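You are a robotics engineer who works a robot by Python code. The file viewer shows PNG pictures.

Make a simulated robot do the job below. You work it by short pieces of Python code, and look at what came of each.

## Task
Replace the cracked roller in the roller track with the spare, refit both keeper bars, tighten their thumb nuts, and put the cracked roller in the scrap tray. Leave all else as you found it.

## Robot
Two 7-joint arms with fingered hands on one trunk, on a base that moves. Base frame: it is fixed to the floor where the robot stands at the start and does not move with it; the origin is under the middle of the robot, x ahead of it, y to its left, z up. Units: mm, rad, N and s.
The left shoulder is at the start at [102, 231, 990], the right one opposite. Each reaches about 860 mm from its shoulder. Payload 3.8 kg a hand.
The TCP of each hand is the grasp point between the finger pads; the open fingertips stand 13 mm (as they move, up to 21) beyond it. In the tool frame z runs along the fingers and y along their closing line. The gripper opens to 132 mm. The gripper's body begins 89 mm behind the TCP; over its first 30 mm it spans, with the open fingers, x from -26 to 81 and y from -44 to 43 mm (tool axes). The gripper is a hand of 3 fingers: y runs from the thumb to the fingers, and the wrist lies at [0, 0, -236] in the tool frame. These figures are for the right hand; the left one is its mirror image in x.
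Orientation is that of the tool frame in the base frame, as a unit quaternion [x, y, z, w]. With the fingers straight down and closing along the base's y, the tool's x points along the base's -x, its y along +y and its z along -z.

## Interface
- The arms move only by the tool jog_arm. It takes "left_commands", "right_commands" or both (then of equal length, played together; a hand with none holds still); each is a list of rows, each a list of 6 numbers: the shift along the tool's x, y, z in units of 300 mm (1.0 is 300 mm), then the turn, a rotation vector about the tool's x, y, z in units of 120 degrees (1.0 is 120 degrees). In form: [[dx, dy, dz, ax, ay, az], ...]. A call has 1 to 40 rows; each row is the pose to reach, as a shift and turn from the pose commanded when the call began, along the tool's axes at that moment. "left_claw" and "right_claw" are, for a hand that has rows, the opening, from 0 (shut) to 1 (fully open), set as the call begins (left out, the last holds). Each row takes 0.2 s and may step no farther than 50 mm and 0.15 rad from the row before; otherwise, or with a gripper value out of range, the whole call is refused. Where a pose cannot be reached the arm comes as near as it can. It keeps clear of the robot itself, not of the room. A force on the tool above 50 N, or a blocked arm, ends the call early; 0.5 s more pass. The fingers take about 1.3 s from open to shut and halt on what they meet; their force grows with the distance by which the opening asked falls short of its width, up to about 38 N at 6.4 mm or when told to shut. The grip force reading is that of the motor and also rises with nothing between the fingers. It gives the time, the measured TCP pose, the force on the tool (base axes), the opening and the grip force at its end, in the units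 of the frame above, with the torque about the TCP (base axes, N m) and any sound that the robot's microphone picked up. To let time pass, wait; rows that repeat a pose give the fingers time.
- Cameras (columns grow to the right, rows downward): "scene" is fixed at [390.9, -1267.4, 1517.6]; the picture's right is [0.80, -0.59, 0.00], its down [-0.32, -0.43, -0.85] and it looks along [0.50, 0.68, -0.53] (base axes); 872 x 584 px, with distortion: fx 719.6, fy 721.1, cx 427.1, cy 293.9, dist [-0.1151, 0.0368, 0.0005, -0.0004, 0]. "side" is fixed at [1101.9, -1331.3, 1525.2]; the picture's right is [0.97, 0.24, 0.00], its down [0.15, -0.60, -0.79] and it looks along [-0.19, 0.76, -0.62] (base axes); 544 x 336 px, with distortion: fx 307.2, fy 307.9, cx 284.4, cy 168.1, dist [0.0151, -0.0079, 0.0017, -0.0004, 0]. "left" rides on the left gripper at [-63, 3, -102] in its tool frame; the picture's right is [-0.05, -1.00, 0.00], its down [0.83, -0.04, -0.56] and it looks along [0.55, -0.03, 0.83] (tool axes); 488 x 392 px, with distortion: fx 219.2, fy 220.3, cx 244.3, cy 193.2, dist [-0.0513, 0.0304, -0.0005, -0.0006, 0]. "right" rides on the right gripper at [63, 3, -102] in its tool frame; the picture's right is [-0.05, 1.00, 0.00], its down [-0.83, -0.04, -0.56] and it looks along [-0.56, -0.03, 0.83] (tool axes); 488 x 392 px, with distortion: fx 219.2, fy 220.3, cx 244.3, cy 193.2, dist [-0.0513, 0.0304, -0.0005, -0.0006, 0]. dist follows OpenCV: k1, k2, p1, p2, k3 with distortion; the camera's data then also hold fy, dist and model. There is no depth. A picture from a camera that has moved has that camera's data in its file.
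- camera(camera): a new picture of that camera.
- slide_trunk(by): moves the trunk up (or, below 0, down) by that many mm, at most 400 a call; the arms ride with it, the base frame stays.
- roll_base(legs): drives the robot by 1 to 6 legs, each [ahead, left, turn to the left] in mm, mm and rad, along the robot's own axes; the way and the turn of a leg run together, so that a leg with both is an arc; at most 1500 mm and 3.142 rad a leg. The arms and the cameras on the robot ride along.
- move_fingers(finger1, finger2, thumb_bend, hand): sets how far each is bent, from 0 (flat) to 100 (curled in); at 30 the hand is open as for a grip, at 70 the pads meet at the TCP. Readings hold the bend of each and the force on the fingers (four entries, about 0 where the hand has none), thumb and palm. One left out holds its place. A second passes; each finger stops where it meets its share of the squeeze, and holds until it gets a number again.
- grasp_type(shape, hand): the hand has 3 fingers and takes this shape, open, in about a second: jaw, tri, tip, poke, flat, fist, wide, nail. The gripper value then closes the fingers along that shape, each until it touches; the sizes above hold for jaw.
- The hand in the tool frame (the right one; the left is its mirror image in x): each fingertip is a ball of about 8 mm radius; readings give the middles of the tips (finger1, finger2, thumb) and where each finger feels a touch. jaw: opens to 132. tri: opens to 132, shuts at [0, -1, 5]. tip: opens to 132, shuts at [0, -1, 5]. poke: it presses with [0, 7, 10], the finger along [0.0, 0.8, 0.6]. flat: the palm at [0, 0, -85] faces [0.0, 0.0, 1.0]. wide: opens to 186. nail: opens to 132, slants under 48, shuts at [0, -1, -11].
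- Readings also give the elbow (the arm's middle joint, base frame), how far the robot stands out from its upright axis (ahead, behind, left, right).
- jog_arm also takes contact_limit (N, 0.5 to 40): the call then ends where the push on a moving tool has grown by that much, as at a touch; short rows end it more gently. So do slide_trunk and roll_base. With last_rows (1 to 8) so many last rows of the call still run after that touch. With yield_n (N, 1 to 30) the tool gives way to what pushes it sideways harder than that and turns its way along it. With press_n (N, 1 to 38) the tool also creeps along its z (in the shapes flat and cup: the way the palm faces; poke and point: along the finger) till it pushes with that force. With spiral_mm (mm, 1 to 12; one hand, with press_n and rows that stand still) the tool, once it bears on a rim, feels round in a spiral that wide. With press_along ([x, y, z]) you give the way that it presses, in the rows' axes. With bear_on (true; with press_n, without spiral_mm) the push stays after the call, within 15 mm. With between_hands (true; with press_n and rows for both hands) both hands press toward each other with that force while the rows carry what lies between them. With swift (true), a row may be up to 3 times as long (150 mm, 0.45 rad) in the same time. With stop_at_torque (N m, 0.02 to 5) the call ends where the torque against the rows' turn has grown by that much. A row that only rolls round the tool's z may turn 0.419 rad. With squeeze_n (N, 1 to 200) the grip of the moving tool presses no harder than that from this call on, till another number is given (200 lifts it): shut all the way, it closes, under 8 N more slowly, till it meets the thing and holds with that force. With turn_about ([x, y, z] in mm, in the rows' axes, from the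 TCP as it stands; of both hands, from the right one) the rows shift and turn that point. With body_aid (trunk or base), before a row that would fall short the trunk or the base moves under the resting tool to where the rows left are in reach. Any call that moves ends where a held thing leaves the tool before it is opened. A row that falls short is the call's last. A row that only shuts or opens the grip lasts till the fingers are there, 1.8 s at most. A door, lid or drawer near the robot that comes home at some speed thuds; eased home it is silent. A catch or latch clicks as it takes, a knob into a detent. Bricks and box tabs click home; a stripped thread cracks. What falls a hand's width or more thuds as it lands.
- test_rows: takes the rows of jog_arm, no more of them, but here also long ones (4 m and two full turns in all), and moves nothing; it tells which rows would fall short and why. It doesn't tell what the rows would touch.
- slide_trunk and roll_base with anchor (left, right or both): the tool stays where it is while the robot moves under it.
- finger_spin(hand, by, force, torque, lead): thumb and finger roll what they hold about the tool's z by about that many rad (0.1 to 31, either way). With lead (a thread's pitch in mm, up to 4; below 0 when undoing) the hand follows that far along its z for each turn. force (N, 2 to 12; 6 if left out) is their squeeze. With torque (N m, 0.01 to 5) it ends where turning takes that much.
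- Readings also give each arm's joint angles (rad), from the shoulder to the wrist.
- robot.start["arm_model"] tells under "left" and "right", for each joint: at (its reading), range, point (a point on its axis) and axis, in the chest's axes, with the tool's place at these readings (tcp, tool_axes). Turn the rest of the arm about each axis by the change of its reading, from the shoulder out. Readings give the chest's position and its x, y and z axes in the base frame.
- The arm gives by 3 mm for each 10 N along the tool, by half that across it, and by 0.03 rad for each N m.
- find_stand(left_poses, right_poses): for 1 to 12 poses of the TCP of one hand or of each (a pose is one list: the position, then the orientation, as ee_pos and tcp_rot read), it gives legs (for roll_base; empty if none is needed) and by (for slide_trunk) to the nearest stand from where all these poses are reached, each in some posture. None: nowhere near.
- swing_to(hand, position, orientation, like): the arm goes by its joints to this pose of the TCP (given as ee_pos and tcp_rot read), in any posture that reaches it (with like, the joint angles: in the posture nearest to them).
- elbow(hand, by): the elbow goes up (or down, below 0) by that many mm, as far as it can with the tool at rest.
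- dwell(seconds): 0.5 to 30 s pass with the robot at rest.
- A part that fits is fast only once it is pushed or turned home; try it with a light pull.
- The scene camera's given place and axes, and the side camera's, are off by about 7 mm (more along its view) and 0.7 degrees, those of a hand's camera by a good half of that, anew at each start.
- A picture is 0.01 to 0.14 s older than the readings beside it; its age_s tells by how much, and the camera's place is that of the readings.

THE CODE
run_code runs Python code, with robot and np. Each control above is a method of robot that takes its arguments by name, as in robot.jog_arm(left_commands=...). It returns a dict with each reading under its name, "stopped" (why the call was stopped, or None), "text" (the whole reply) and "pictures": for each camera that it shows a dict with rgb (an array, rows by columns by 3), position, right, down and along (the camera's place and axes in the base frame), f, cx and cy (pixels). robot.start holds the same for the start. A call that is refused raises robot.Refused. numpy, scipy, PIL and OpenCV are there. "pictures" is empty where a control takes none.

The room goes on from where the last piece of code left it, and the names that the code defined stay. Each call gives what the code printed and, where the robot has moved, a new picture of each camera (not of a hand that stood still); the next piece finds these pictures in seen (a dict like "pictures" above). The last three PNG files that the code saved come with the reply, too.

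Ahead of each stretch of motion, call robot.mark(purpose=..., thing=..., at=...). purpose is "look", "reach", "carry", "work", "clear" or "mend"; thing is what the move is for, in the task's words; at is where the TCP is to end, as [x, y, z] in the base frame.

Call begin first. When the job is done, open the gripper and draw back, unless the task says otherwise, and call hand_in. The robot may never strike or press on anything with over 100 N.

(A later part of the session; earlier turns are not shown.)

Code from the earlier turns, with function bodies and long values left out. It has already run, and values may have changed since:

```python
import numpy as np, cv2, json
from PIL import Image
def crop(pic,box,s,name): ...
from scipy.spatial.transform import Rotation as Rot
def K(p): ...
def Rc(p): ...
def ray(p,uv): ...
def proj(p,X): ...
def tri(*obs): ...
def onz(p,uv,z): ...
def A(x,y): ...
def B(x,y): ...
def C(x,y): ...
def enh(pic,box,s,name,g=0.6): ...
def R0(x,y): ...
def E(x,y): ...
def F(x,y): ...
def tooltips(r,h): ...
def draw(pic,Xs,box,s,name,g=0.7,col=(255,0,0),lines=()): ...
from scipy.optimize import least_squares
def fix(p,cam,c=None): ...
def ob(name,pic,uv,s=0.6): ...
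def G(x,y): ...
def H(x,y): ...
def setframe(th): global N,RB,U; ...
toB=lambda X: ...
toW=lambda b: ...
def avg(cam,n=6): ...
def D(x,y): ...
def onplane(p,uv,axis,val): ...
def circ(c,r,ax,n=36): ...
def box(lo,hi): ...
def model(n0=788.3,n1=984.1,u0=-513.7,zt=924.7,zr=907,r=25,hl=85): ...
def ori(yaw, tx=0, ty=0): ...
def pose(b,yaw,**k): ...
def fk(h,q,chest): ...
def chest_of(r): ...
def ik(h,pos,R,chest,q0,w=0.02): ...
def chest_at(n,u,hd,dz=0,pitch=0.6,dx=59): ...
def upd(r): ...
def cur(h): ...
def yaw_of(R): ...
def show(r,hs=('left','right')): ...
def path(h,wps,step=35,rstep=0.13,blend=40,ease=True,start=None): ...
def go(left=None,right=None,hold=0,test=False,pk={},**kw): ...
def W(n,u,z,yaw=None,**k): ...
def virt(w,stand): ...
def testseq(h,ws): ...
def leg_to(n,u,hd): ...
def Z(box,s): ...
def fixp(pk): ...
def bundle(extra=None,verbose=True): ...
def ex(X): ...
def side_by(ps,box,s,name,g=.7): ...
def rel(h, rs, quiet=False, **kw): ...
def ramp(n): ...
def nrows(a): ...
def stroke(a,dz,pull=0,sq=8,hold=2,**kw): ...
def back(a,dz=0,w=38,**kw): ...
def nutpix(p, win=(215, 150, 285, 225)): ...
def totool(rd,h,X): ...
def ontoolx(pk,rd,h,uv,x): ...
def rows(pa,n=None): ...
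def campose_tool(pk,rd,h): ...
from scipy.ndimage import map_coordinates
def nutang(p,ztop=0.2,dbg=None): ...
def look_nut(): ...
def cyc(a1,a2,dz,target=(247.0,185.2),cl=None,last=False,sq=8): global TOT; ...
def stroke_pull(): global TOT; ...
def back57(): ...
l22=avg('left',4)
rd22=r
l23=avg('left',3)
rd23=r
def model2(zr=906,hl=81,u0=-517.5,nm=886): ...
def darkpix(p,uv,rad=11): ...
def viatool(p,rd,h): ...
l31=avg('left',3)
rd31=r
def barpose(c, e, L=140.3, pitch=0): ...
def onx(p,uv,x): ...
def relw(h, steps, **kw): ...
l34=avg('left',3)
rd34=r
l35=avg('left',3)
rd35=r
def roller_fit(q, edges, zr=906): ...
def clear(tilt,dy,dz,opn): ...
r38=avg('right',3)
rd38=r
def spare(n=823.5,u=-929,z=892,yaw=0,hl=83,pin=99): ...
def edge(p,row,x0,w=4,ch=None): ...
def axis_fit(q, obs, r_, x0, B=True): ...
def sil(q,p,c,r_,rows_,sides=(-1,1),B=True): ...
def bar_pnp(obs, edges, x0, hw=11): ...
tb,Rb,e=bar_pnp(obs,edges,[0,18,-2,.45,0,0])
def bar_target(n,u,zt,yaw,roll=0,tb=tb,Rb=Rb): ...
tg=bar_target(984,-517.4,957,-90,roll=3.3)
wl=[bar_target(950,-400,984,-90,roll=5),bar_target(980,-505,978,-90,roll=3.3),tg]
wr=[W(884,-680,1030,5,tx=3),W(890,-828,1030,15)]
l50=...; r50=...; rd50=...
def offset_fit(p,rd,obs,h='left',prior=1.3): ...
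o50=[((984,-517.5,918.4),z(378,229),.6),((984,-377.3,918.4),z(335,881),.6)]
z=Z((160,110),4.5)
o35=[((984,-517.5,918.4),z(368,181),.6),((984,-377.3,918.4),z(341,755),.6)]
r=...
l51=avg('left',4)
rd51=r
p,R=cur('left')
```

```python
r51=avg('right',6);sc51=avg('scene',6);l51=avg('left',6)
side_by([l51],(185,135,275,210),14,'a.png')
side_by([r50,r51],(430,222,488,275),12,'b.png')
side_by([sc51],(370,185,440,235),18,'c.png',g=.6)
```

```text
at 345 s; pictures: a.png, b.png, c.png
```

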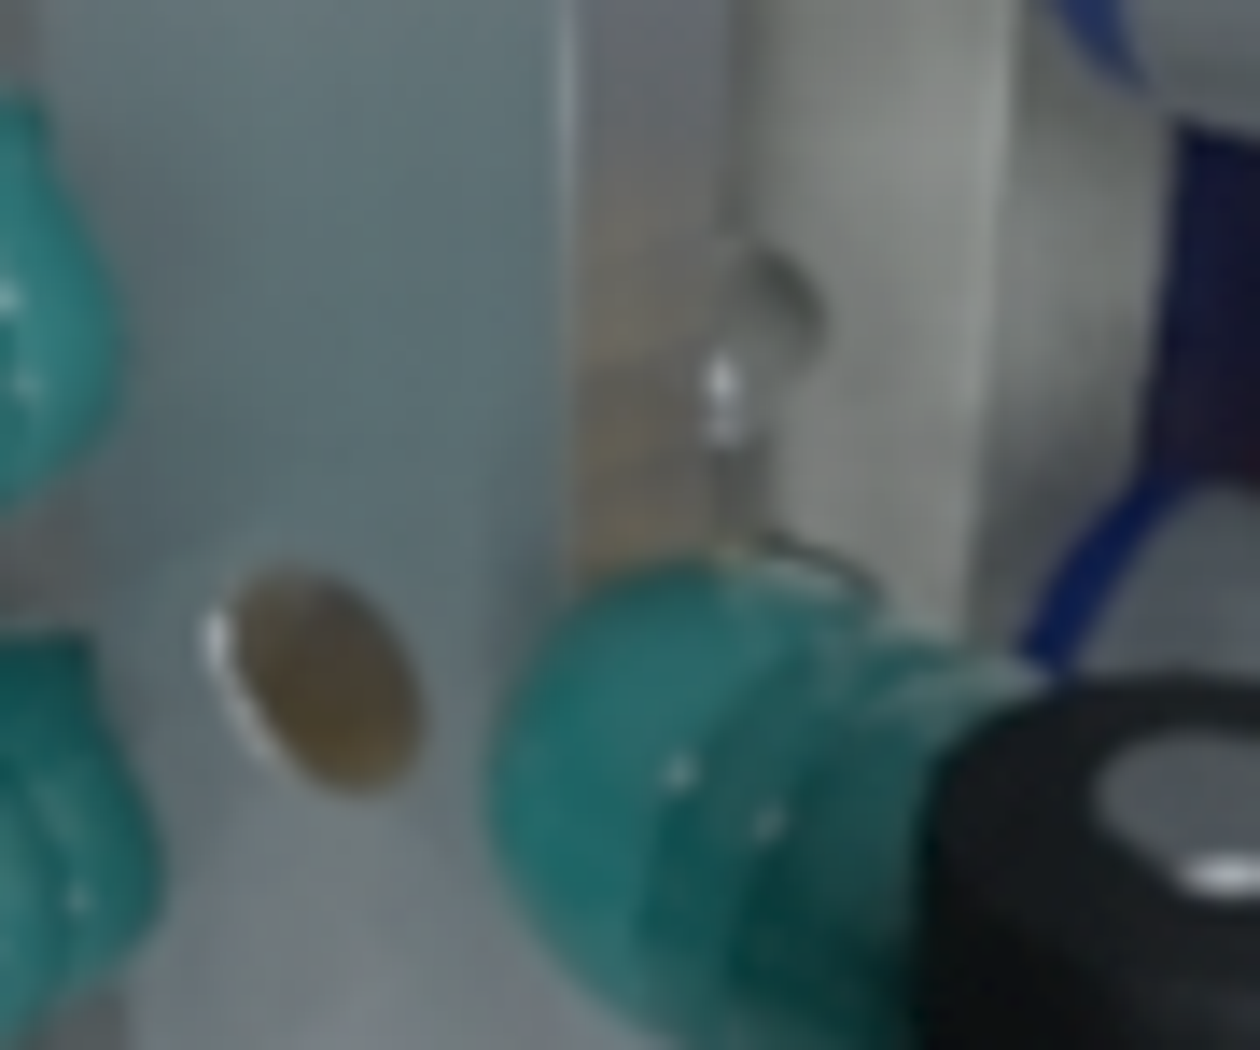

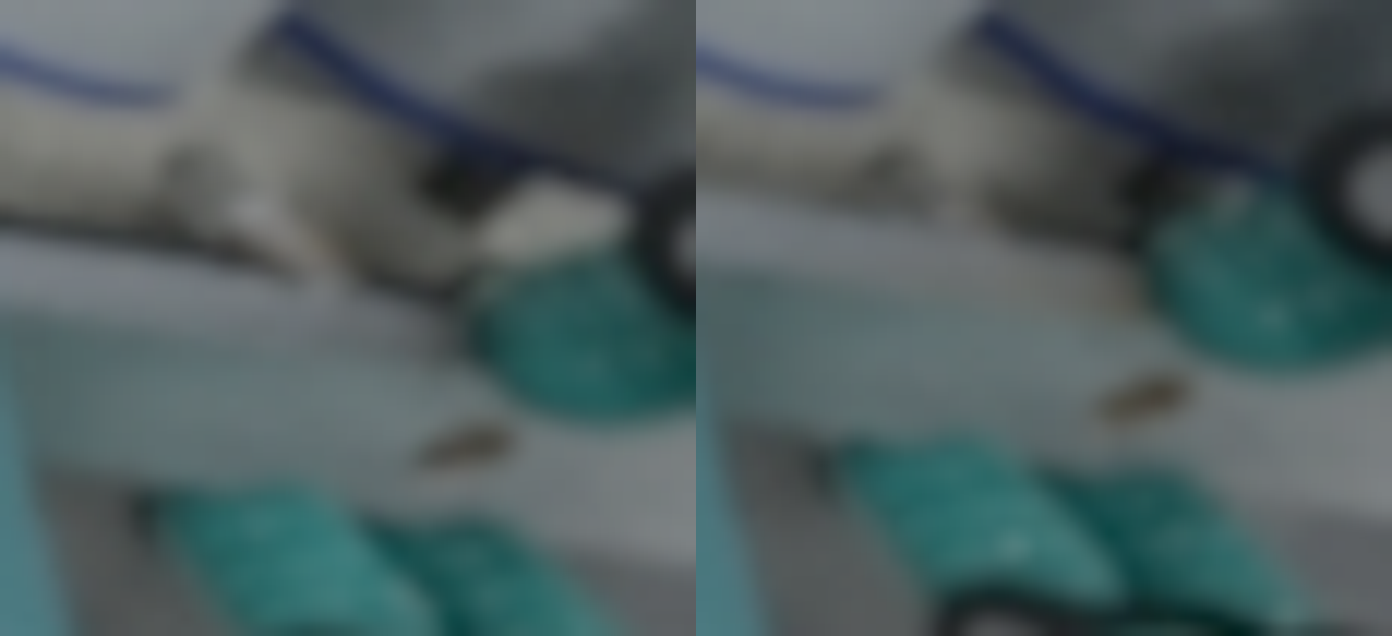

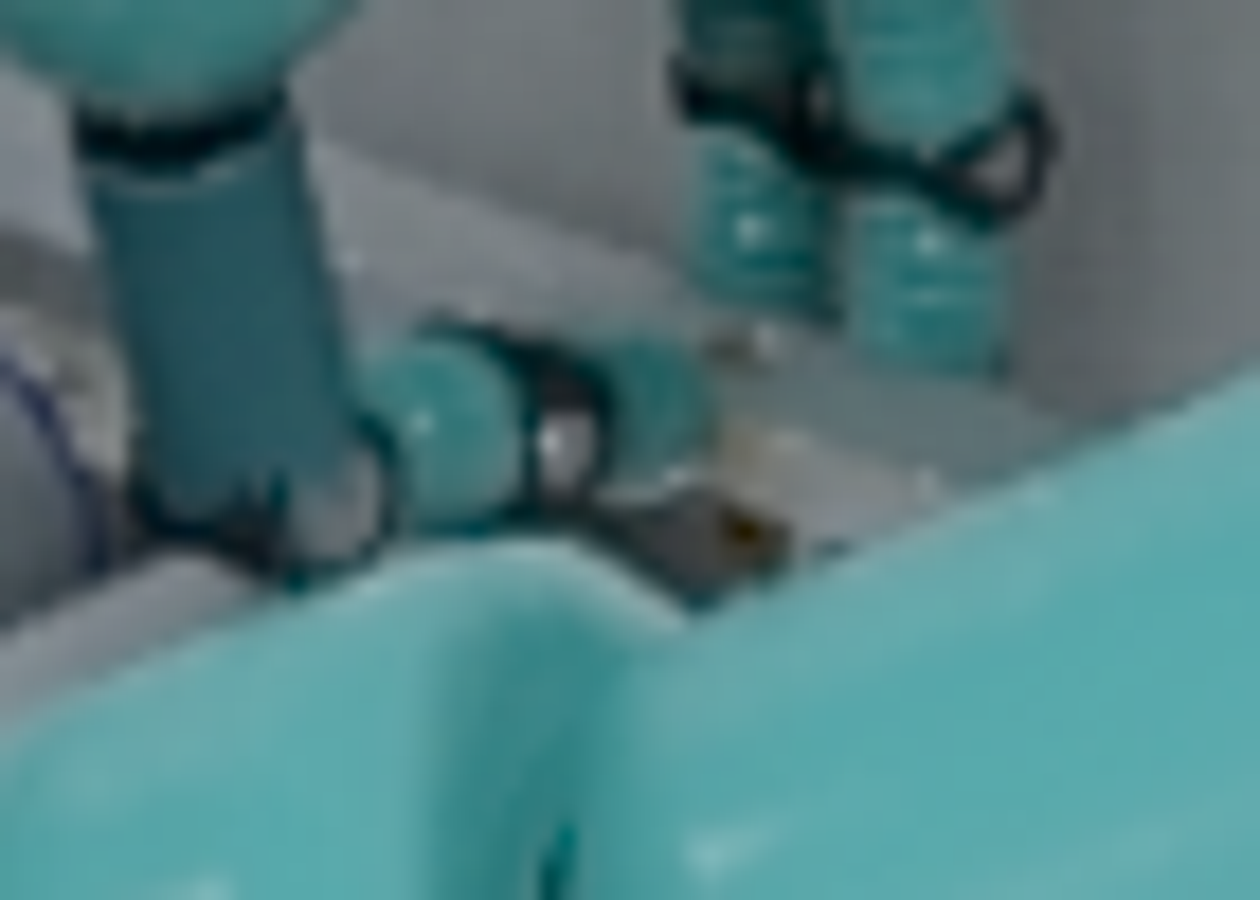

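```python
def height_on_axis(q,uv,base):
    o,d=ray(q,uv);a=np.array([0,0,1.]);A_=np.array([a,-d]).T;t=np.linalg.lstsq(A_,o-base,rcond=None)[0];return t[0],np.linalg.norm(A_@t-(o-base))
for nm,p,rd,zz,hole,top in (('l22',l22,rd22,Z((150,100),5),(466,351),(464,403)),('l23',l23,rd23,Z((170,110),4.5),(331,335),(330,393)),('l31',l31,rd31,Z((185,140),8),(345,338),(310,440))):
    q=viatool(p,rd,'left');b0=onz(q,zz(*hole),926.4);print(nm,toB(b0),height_on_axis(q,zz(*top),b0))
z=Z((185,135),14);z2=Z((160,110),4.5)
obs=[((0,0,0),z(322,682),.4),((140.3,0,0),z2(966-720,944),.4),((200,11,0),z2(935-720,1051),.6),((200,-11,0),z2(1014-720,1103),.6)]
edges=[(11,0,z2(838-720,2),.7),(-11,0,z(566,100),.7),(-11,8,z(735,100),.7),(-11,8,z(712,480),.7)]
tb2,Rb2,e=bar_pnp(obs,edges,[0,18,-2,.45,0,0]);print(tb2,np.degrees(Rb2.as_rotvec()),e)
p,R=cur('left');hb=toB(p+R.apply(tb2+Rb2.apply([0,0,8])));print('hole bottom',hb)
q=viatool(l51,rd51,'left')
for L_ in (21,22,23,24,25):print(L_,toB(onz(q,z(762,315),hb[2]-L_))-hb)
```

```text
l22 [ 788.1 -519.2  926.4] (np.float64(12.715574768885848), np.float64(0.07374570450223156))
l23 [ 787.6 -517.7  926.4] (np.float64(12.283575601915523), np.float64(0.019890436983338134))
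l31 [ 982.9 -517.4  926.4] (np.float64(12.571253011719435), np.float64(0.22315107207835647))
[-2.  17.5 -3.8] [30.1 -0.6  0.4] [ 0.8 -0.2  0.4  1.3  0.  -1.6 -0.6  0.1  0.2 -1.3  1.7  0.8]
hole bottom [ 981.7 -517.5  943.7]
21 [ -2.6  -4.  -21. ]
22 [ -2.1  -3.5 -22. ]
23 [ -1.7  -3.1 -23. ]
24 [ -1.2  -2.6 -24. ]
25 [ -0.7  -2.1 -25. ]
at 345 s; pictures: none, as the robot has not moved
```

```python
from scipy.ndimage import gaussian_filter
def sil2(q,p,c,r_,ns,side,w=4):
    o=toB(q['position']);v=np.array([c[0]-o[1],c[1]-o[2]]);D_=np.linalg.norm(v);a=np.arctan2(v[1],v[0])+side*np.arcsin(r_/D_)
    t=o[1:]+np.sqrt(D_**2-r_**2)*np.array([np.cos(a),np.sin(a)]);img=p['rgb'].astype(float);out=[]
    for n in ns:
        uv=proj(q,toW([[n,*t],[n+1,*t]]));d=uv[1]-uv[0];d/=np.linalg.norm(d);nn=np.array([-d[1],d[0]]);s=np.arange(-w,w+.01,.25)
        if not(6<uv[0][0]<482 and 6<uv[0][1]<386):continue
        prof=np.mean([[map_coordinates(img[...,k],[(uv[0]+j*d)[1]+s*nn[1],(uv[0]+j*d)[0]+s*nn[0]],order=1) for k in range(3)] for j in (-1,0,1)],0)
        g=np.linalg.norm(np.gradient(prof,axis=1),axis=0);g=np.clip(g-.5*g.max(),0,None);out.append(uv[0]+nn*(g@s)/g.sum())
    return out
def track_off(p,rd,h,spec,r_=24.3,name=None):
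    q=viatool(p,rd,h);pts_=[(u,uv) for u,side,ns in spec for uv in sil2(q,p,(u,906.5),r_,ns,side)]
    rs=[(u,)+tuple(toB(v) for v in ray(q,uv)) for u,uv in pts_]
    def f(x):
        out=[]
        for u,o,d in rs:
            a=np.array([1,x[2],x[3]]);n_=np.cross(a,d);n_/=np.linalg.norm(n_);out.append(abs((o-[886,u+x[0],906.5+x[1]])@n_)-r_)
        return out
    s=least_squares(f,np.zeros(4),loss='soft_l1',f_scale=.3)
    if name:
        im=cv2.resize(p['rgb'],None,fx=3,fy=3,interpolation=cv2.INTER_CUBIC)
        for u,uv in pts_:cv2.circle(im,(int(uv[0]*3+1),int(uv[1]*3+1)),2,(255,0,0),-1)
        Image.fromarray(im).save(name)
    x=s.x;return np.round([x[0]+x[2]*(toB(q['position'])[0]-886),x[1]+x[3]*(toB(q['position'])[0]-886),x[2]*57.3,x[3]*57.3,np.std(s.fun)],2)
spec=[(-552.7,1,range(870,960,10)),(-552.7,-1,range(870,960,10)),(-482.7,-1,range(930,960,8)),(-412.7,1,range(930,962,8)),(-342.7,1,range(930,962,8))]
for nm,p,rd in (('l31',l31,rd31),('l34',l34,rd34),('l35',l35,rd35),('l50',l50,rd50),('l51',l51,rd51)):print(nm,track_off(p,rd,'left',spec,name='a.png').tolist())
```

```text
l31 [-0.35, 0.85, -0.31, 1.05, 0.25]
l34 [-1.39, 3.12, -0.28, 1.62, 0.22]
l35 [-0.67, 1.1, -0.05, 1.1, 0.16]
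l50 [-0.79, -0.47, -0.04, 0.63, 0.14]
l51 [-0.74, -0.03, -0.04, 0.62, 0.17]
at 345 s; pictures: a.png
```

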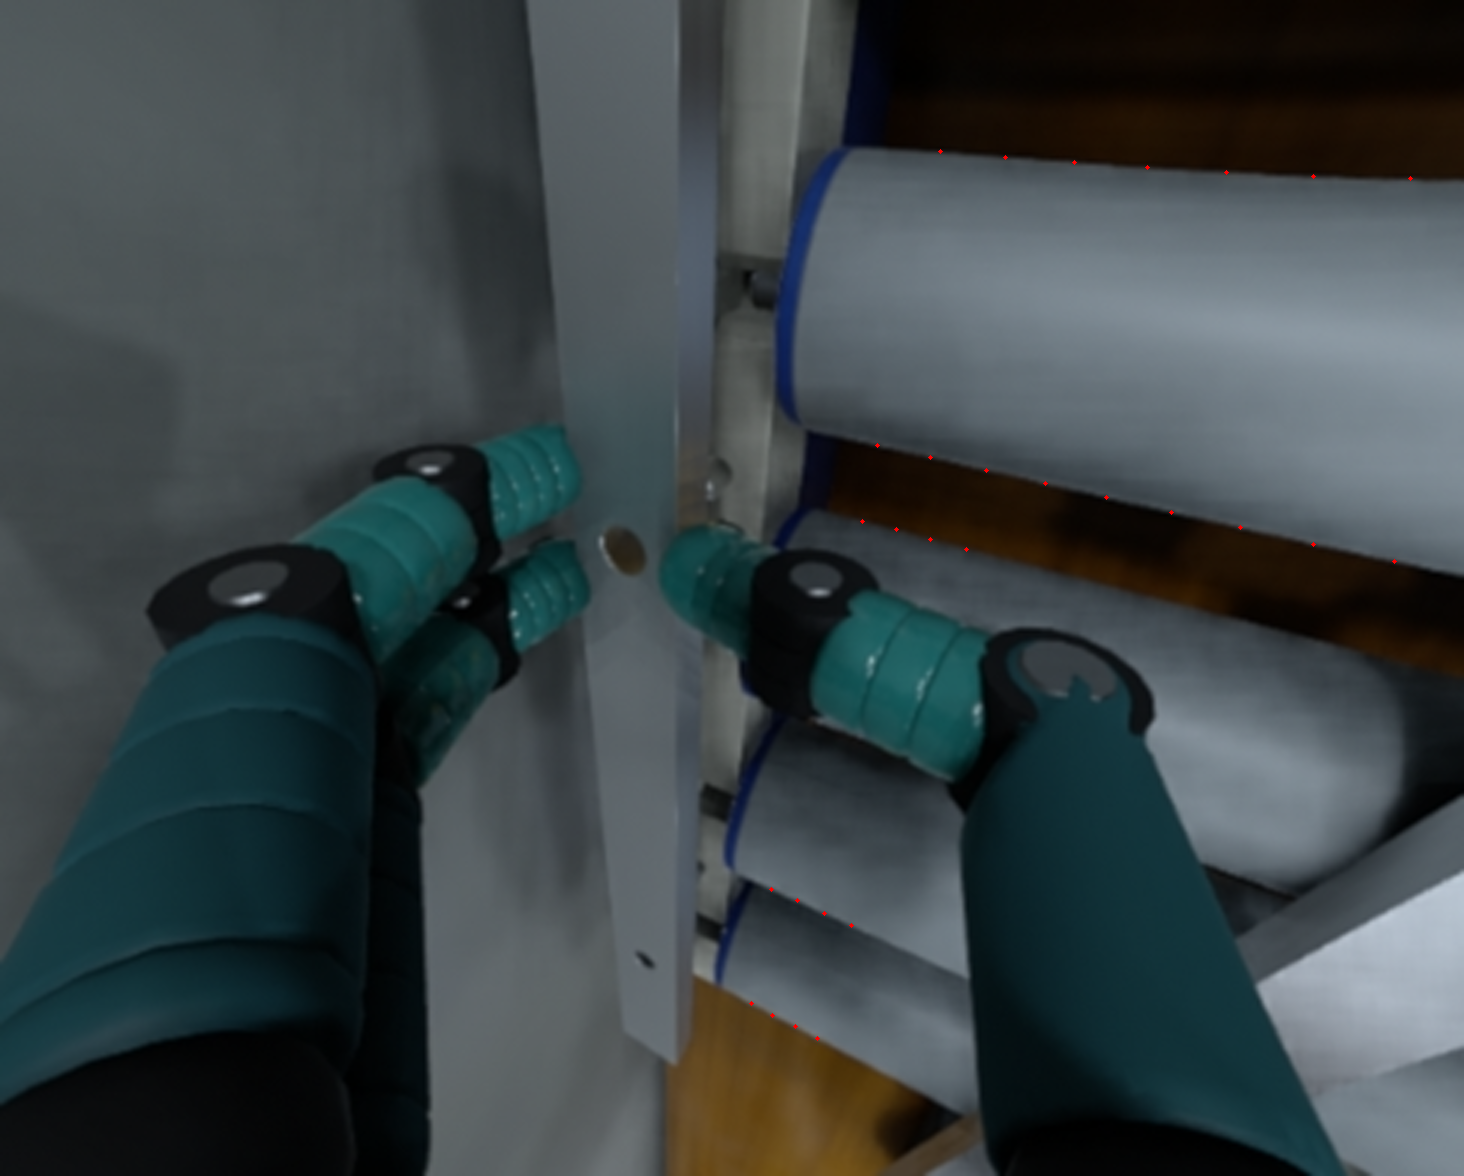

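```python
q=viatool(r51,rd51,'right');z=Z((430,222),12)
for H_ in (32.3,33.3,34.3):
    a=toB(onz(q,z(203,180),918));b=toB(onz(q,z(449,400),918+H_));print(H_,a,b,a-b)
q=viatool(l51,rd51,'left');z=Z((185,135),14)
for H_ in (32.3,33.3,34.3):
    a=toB(onz(q,z(762,315),951.7-H_));b=toB(onz(q,z(322,682),951.7));print(H_,a,b,a-b)
print('rollers mid u in this frame',-517.7-.74)
# bar thickness from the parked bar's end face
q=viatool(r38,rd38,'right');crop(r38,(335,30,395,120),10,'a.png')
```

```text
32.3 [ 984.  -513.1  918. ] [ 984.5 -512.1  950.3] [ -0.5  -1.1 -32.3]
33.3 [ 984.  -513.1  918. ] [ 983.7 -513.8  951.3] [  0.4   0.7 -33.3]
34.3 [ 984.  -513.1  918. ] [ 982.9 -515.5  952.3] [  1.2   2.4 -34.3]
32.3 [ 980.6 -519.9  919.4] [ 982.6 -517.3  951.7] [ -2.   -2.5 -32.3]
33.3 [ 981.1 -519.4  918.4] [ 982.6 -517.3  951.7] [ -1.5  -2.  -33.3]
34.3 [ 981.6 -518.9  917.4] [ 982.6 -517.3  951.7] [ -1.1  -1.5 -34.3]
rollers mid u in this frame -518.44
at 345 s; pictures: a.png
```

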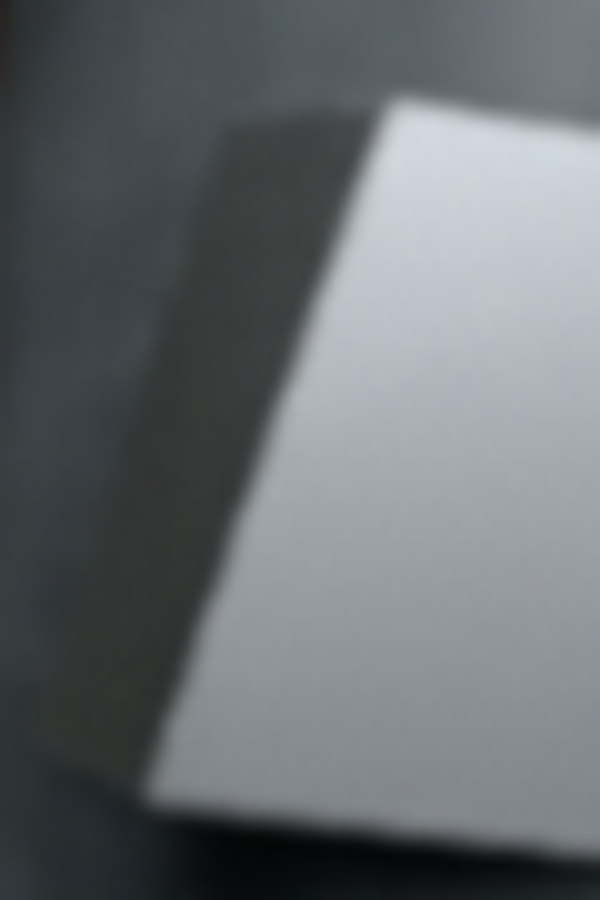

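```python
hbt=list(map(float,tb2+Rb2.apply([0,0,8])))
r=relw('left',[[-.9,-2.0,0.3,0,-2,0]]+[[-.9,-2.0,-d,0,-2,0] for d in (1,2.5,4,6,9,12,15,17.5,19.5,21.5,23.5,25,26.5,28,29.5)],contact_limit=3,turn_about=hbt)
l52=avg('left',4);rd52=r
p,R=cur('left');print('bar',toB(p+R.apply(tb2)),track_off(l52,rd52,'left',spec))
side_by([l51,l52],(160,110,320,370),4.5,'a.png')
```

```text
t 347.0 stopped: stopped in row 10 (left hand): the force on the tool changed by as much as was asked; the commanded pose now lies on the row's line, as far along as the tool got
  left B [ 968.1 -518.6  924.8] yaw -89.5 tilt [25.9  0.6] F [-1.9 -1.2 -2.3] M [0.03, 0.04, -0.03] w 19.8 gf 22.8
    tips [[-11.9, 31.9, 8.7], [12.1, 32.9, 9.9], [0.3, 3.6, -6.3]] ff [10.8, 11.5, 0.0, 0.0, 23.2, 0.0] q [2.079, 1.037, -1.52, 2.082, -1.885, 1.354, -1.559]
   {'left_touch': [[-10.7, 27.9, 5.8], [12.5, 27.7, 5.9], [0.6, 7.2, -2.6]], "left joints allow a turn about the tool's z of": [1.396, -4.887], 'stopped in row 10 (left hand)': "the force on the tool changed by as much as was asked; the commanded pose now lies on the row's line, as far along as the tool got"}
   bar [ 982.  -520.5  936.1] [-0.7 -0.6 -1.4  4.5  0.7]
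at 347 s; pictures: scene, left, side, a.png
```

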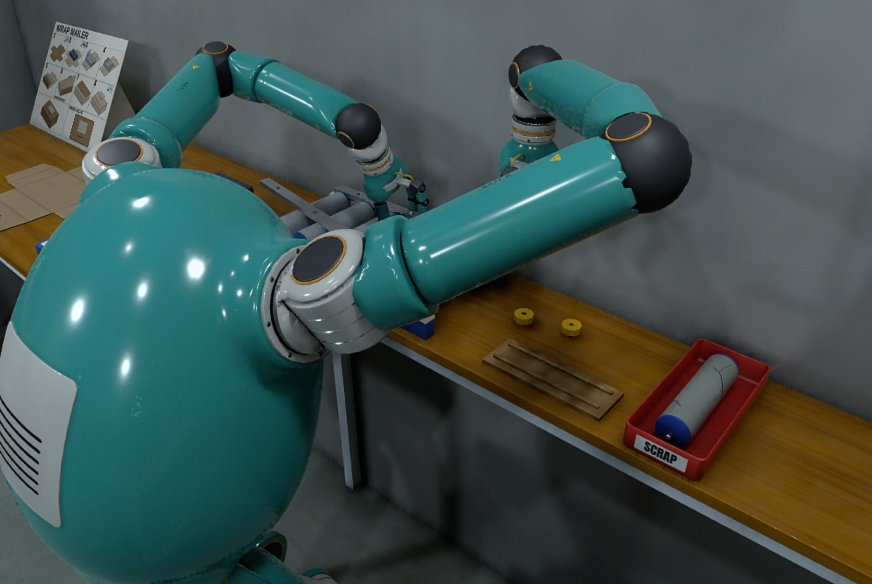

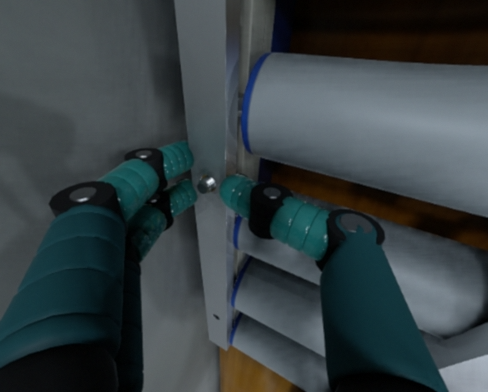

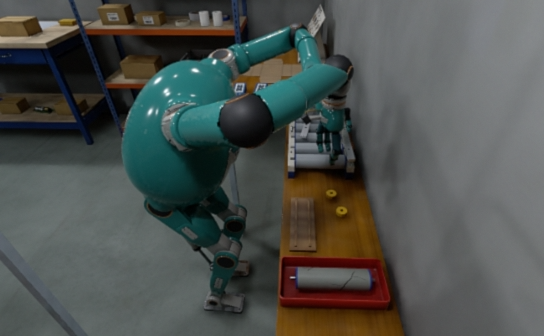

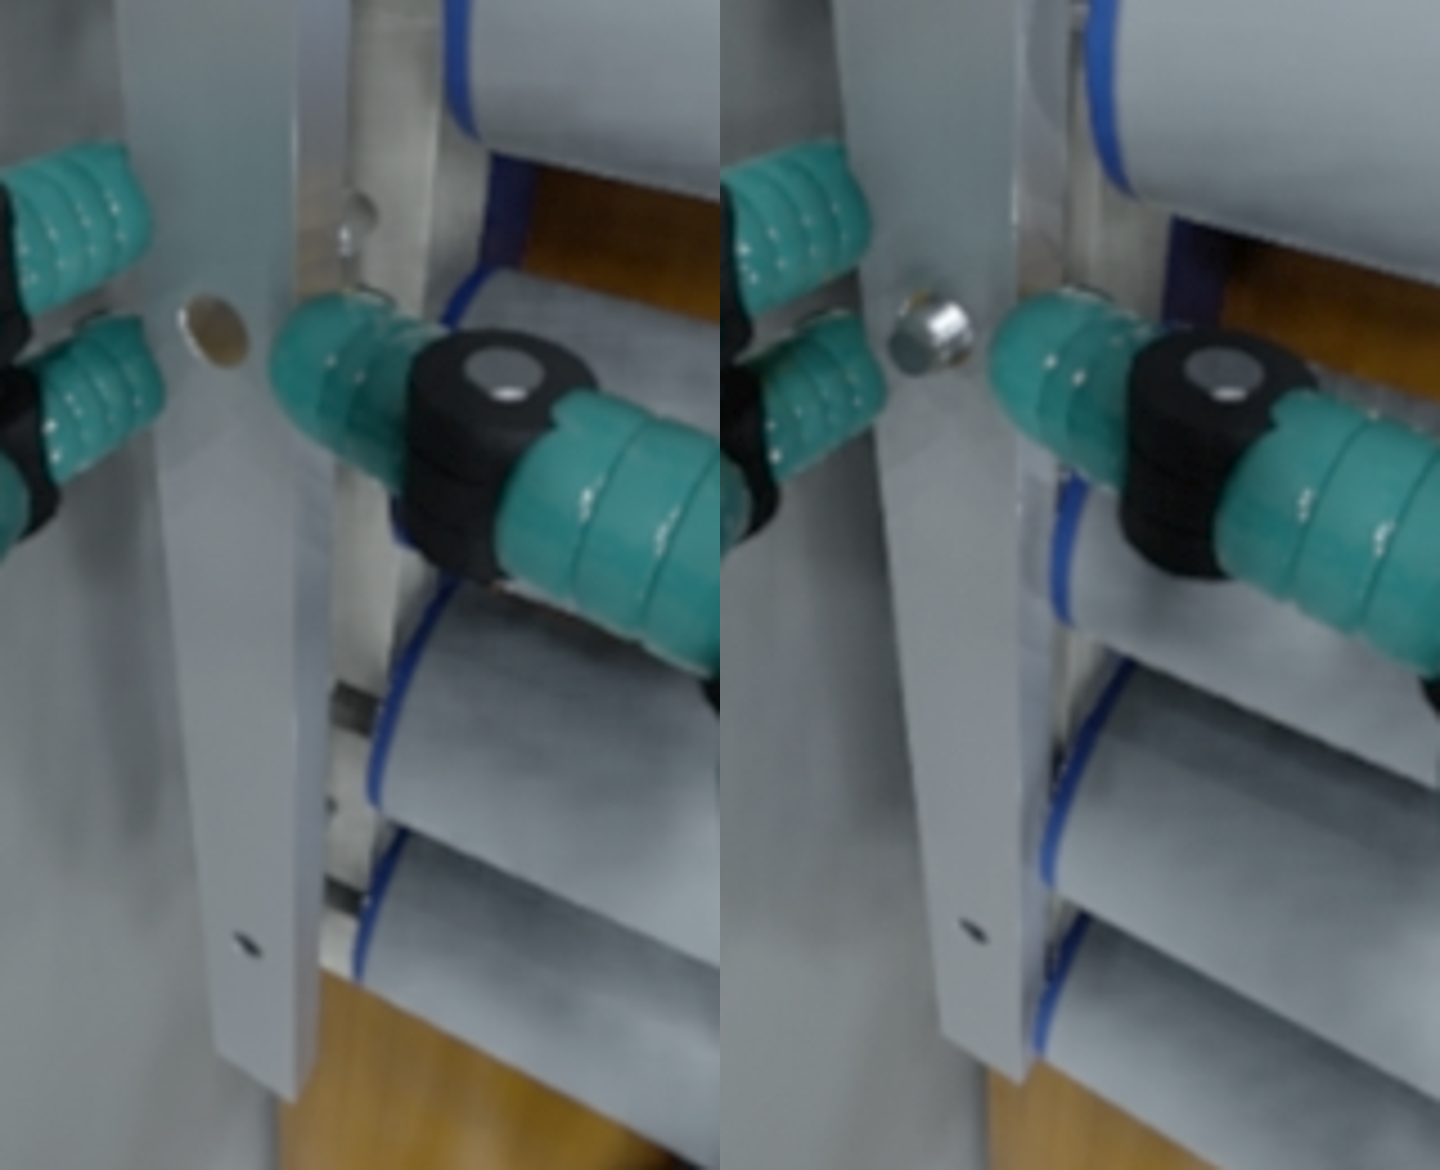

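```python
r52=avg('right',6);sd52=avg('side',8);l52=avg('left',6)
side_by([l34,l52],(190,165,230,205),18,'a.png')
side_by([l31,l52],(195,285,260,360),11,'b.png')
q=fix(sd52,'side')
draw(q,[toW((984,u,926.4)) for u in (-657.8,-517.5)],(325,115,365,185),16,'c.png',lines=box((973,-717.7,918.4),(995,-317.7,926.4)))
z=Z((160,110),4.5)
obs=[((0,0,0),z(934-720,330),.8),((140.3,0,0),z(972-720,931),.4),((200,11,0),z(942-720,1031),.6),((200,-11,0),z(1023-720,1086),.6)]
edges=[(11,0,z(835-720,2),.7),(11,0,z(884-720,520),.7),(-11,0,z(1017-720,100),.7),(-11,0,z(1018-720,500),.7)]
tb3,Rb3,e=bar_pnp(obs,edges,[0,18,-2,.45,0,0]);print(tb3,np.degrees(Rb3.as_rotvec()),e)
p,R=cur('left');print([toB(p+R.apply(tb3+Rb3.apply([x,0,0]))) for x in (-140.3,0,140.3)])
```

```text
[-0.9 17.9 -1.6] [28.2 -1.2  0. ] [ 0.8 -0.2  0.4  0.4  0.1  0.4 -1.  -0.7  0.6 -0.6  0.2  0.3]
[array([ 983.8, -659.7,  936. ]), array([ 983.3, -519.4,  934.3]), array([ 982.9, -379.1,  932.5])]
at 347 s; pictures: a.png, b.png, c.png
```

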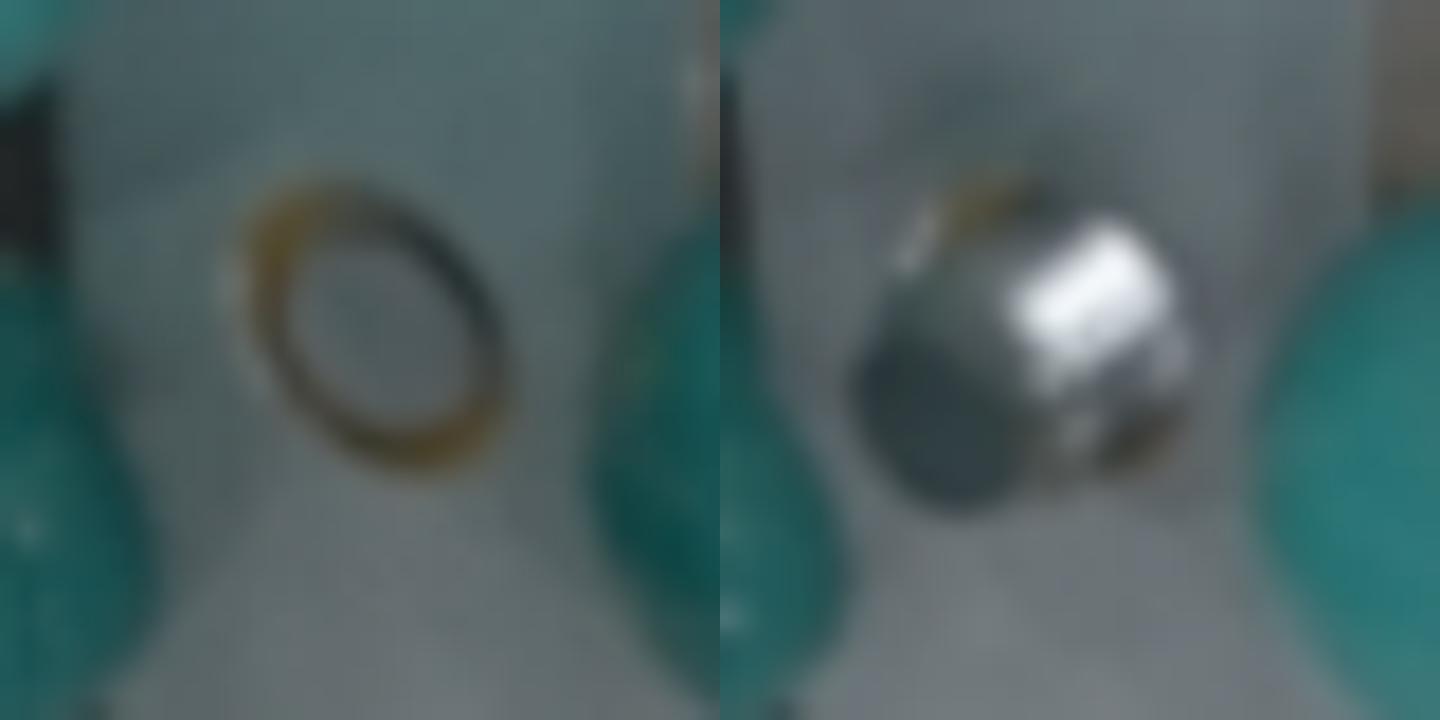

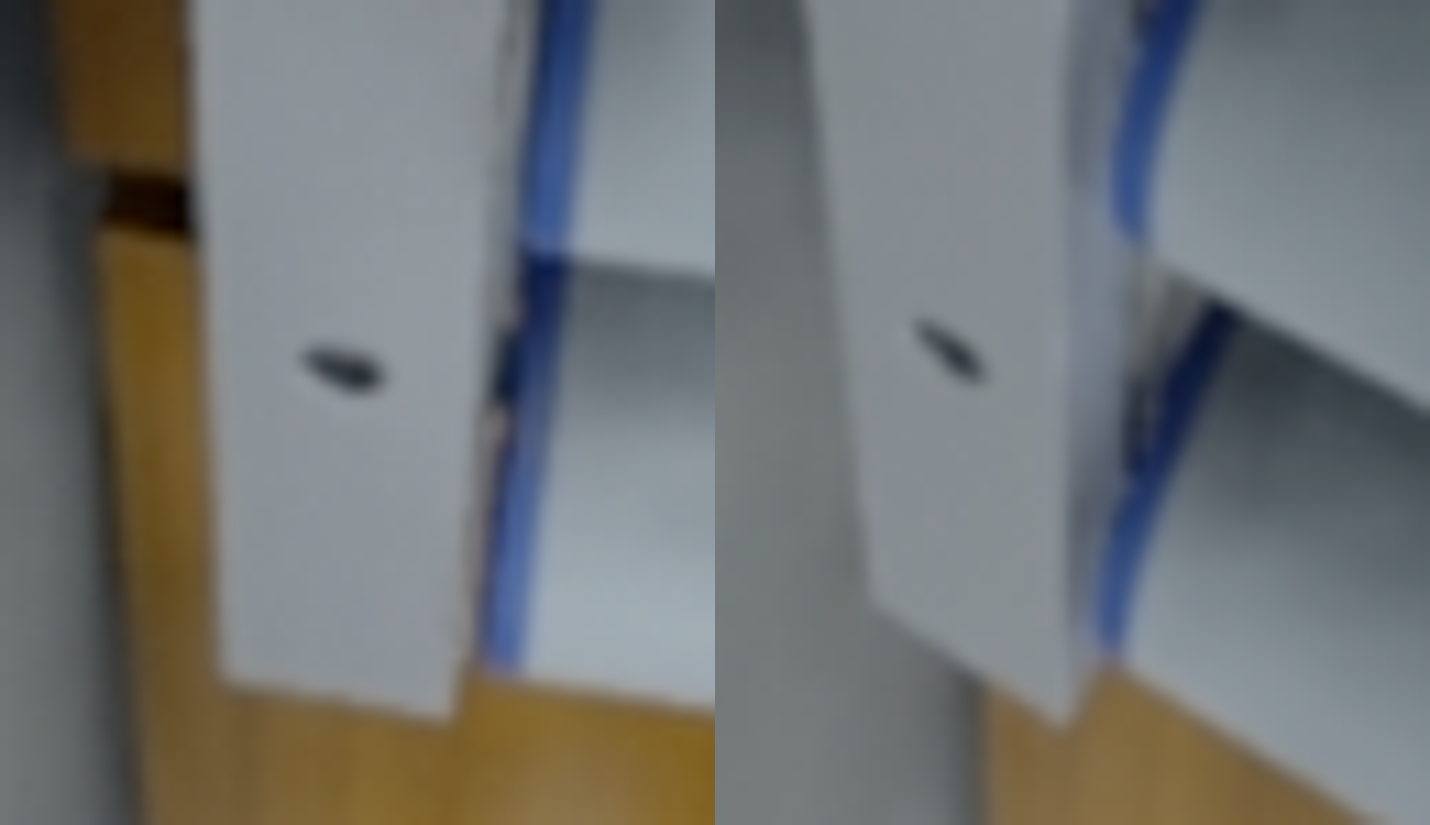

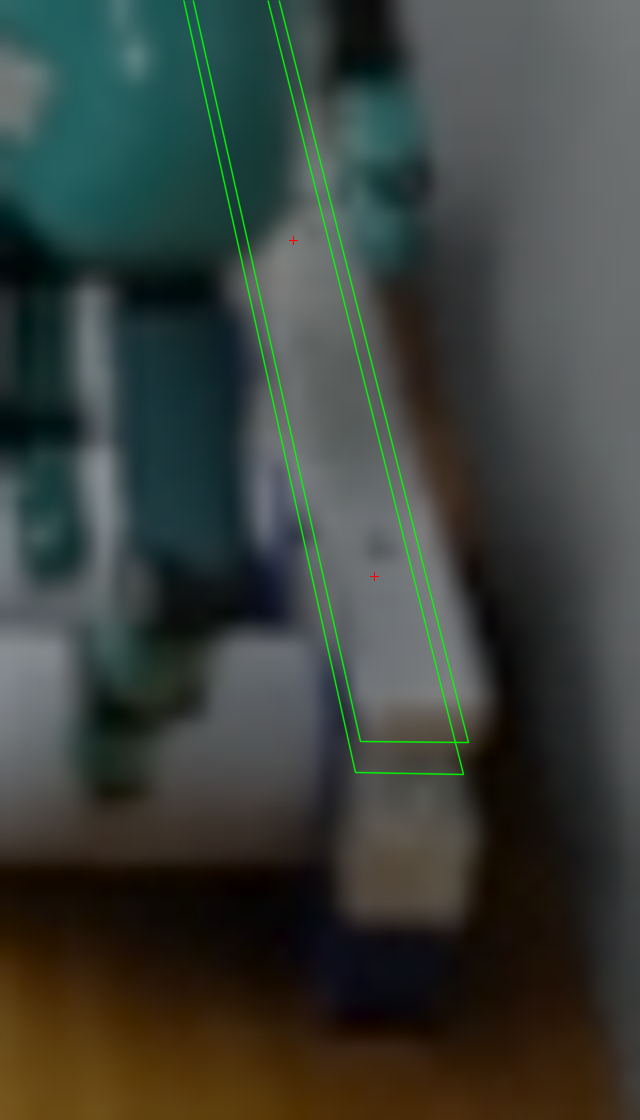

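```python
hbt=list(map(float,tb3+Rb3.apply([0,0,8])))
r=relw('left',[[-2.2,-.7,0.3,0,0,-.15]]+[[-2.2,-.7,-d,0,0,-.15] for d in (1,2.5,4,5.5,7,8.5,10,11.5,13)],contact_limit=3.5,turn_about=hbt)
l53=avg('left',4);rd53=r;sd53=avg('side',8)
p,R=cur('left');print('bar',toB(p+R.apply(tb3)))
side_by([l52,l53],(160,110,320,370),4.5,'a.png')
draw(fix(sd53,'side'),[toW((984,u,926.4)) for u in (-657.8,-517.5)],(325,115,365,185),16,'c.png',lines=box((973,-717.7,918.4),(995,-317.7,926.4)))
```

```text
t 349.3 stopped: stopped in row 9 (left hand): the force on the tool changed by as much as was asked; the commanded pose now lies on the row's line, as far along as the tool got
  left B [ 966.1 -519.9  919.2] yaw -89.5 tilt [26.   0.6] F [-0.2  0.5 -1. ] M [-0.01, 0.02, -0.03] w 19.8 gf 23.1
    tips [[-11.5, 33.4, 9.2], [12.1, 32.9, 9.9], [0.3, 3.6, -6.3]] ff [11.3, 11.6, 0.0, 0.0, 22.7, 0.0] q [2.068, 1.03, -1.524, 2.089, -1.902, 1.353, -1.543]
   {'left_touch': [[-11.0, 30.0, 6.0], [12.1, 27.8, 6.0], [-0.9, 7.9, -2.2]], "left joints allow a turn about the tool's z of": [1.571, -4.887], 'stopped in row 9 (left hand)': "the force on the tool changed by as much as was asked; the commanded pose now lies on the row's line, as far along as the tool got"}
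   bar [ 981.3 -520.7  928.7]
at 349 s; pictures: scene, left, side, a.png, c.png
```

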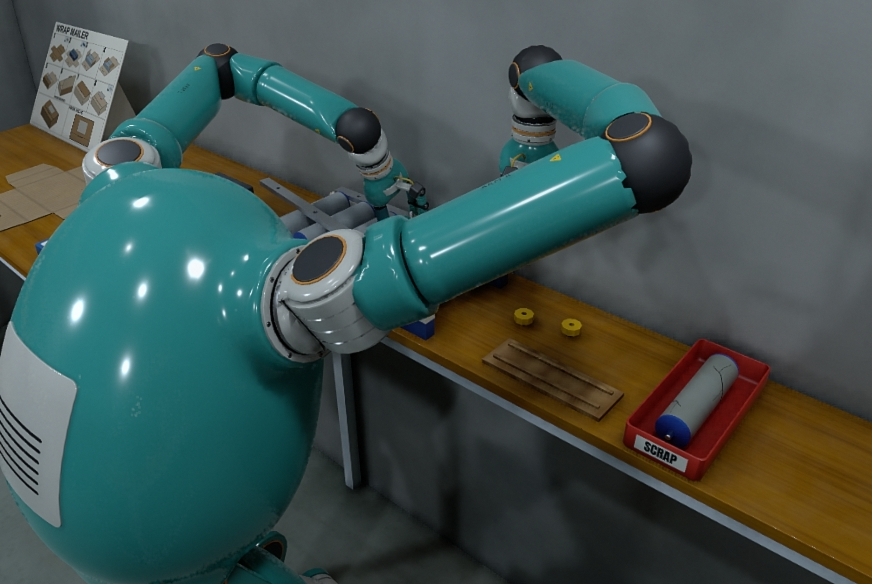

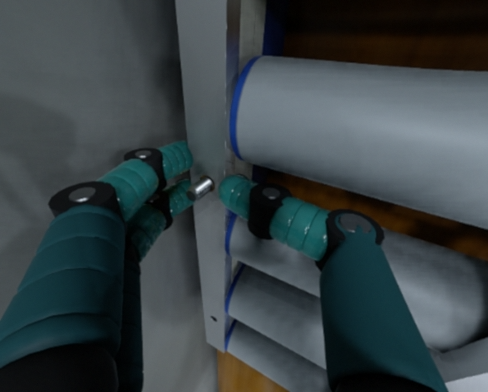

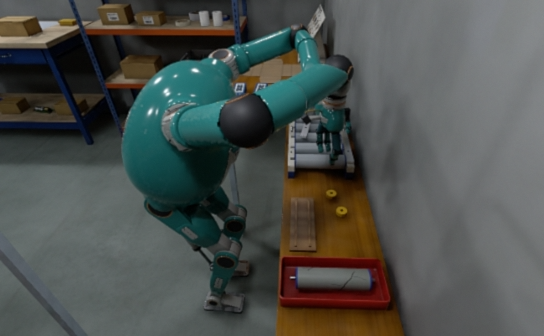

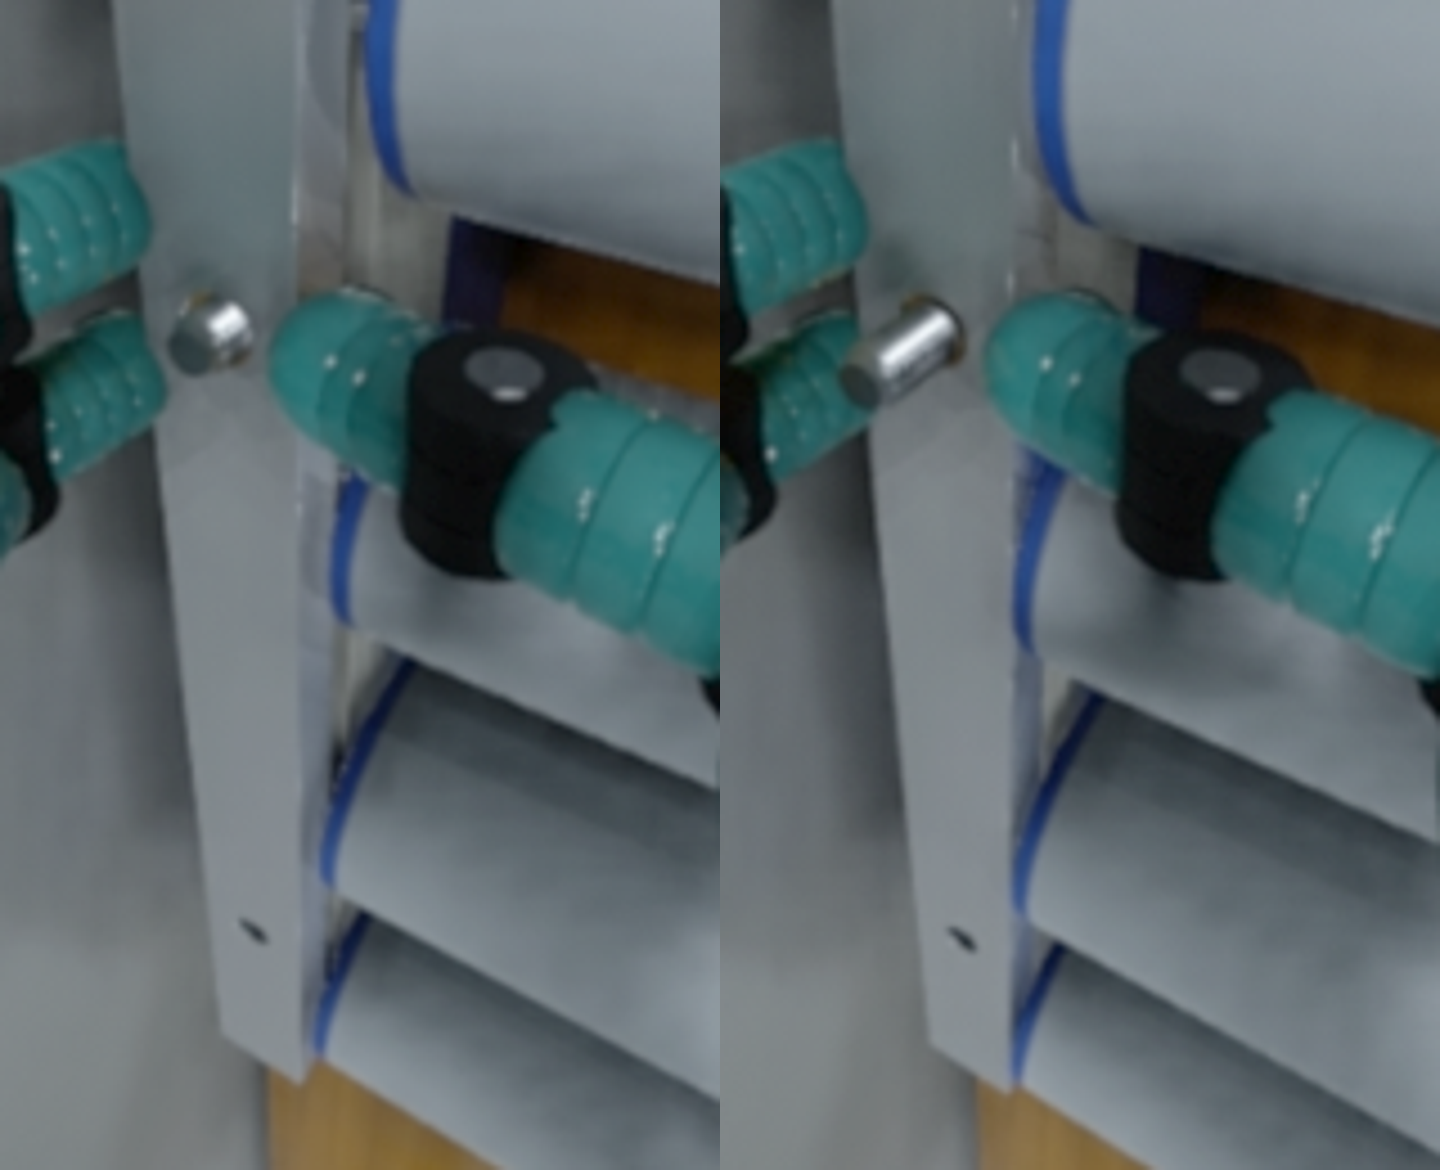

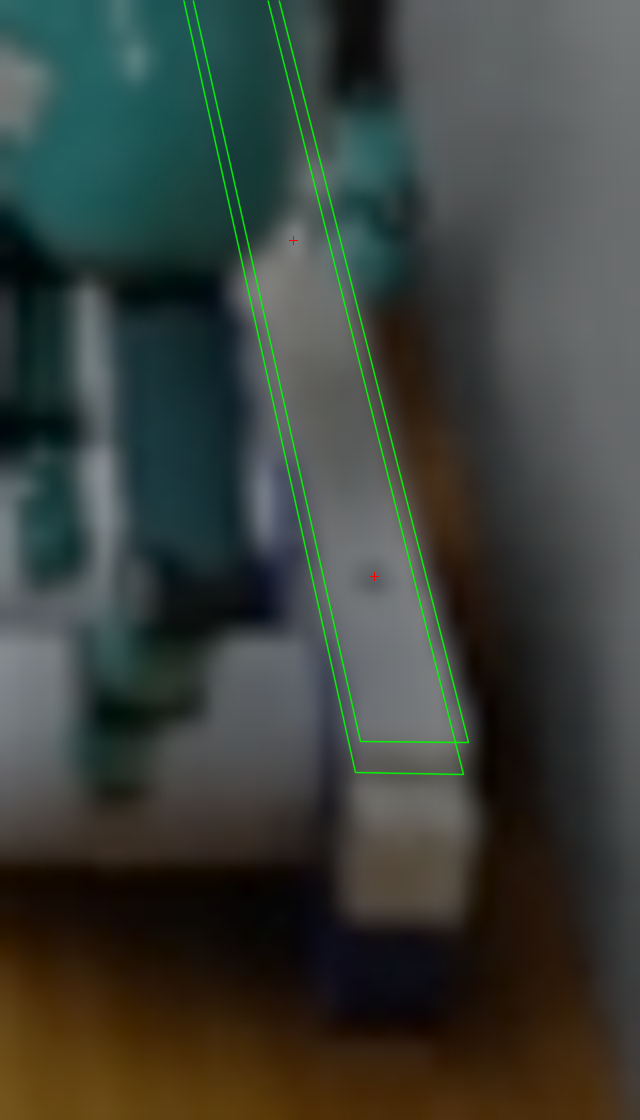

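```python
import inspect
pl=avg('left',4);ps=avg('side',6);pc=avg('scene',6)
crop(pl,(0,0,488,392),2,'a.png');crop(ps,(0,0,544,336),2,'b.png');crop(pc,(0,0,872,584),1.3,'c.png')
```

```text
at 349 s; pictures: a.png, b.png, c.png
```

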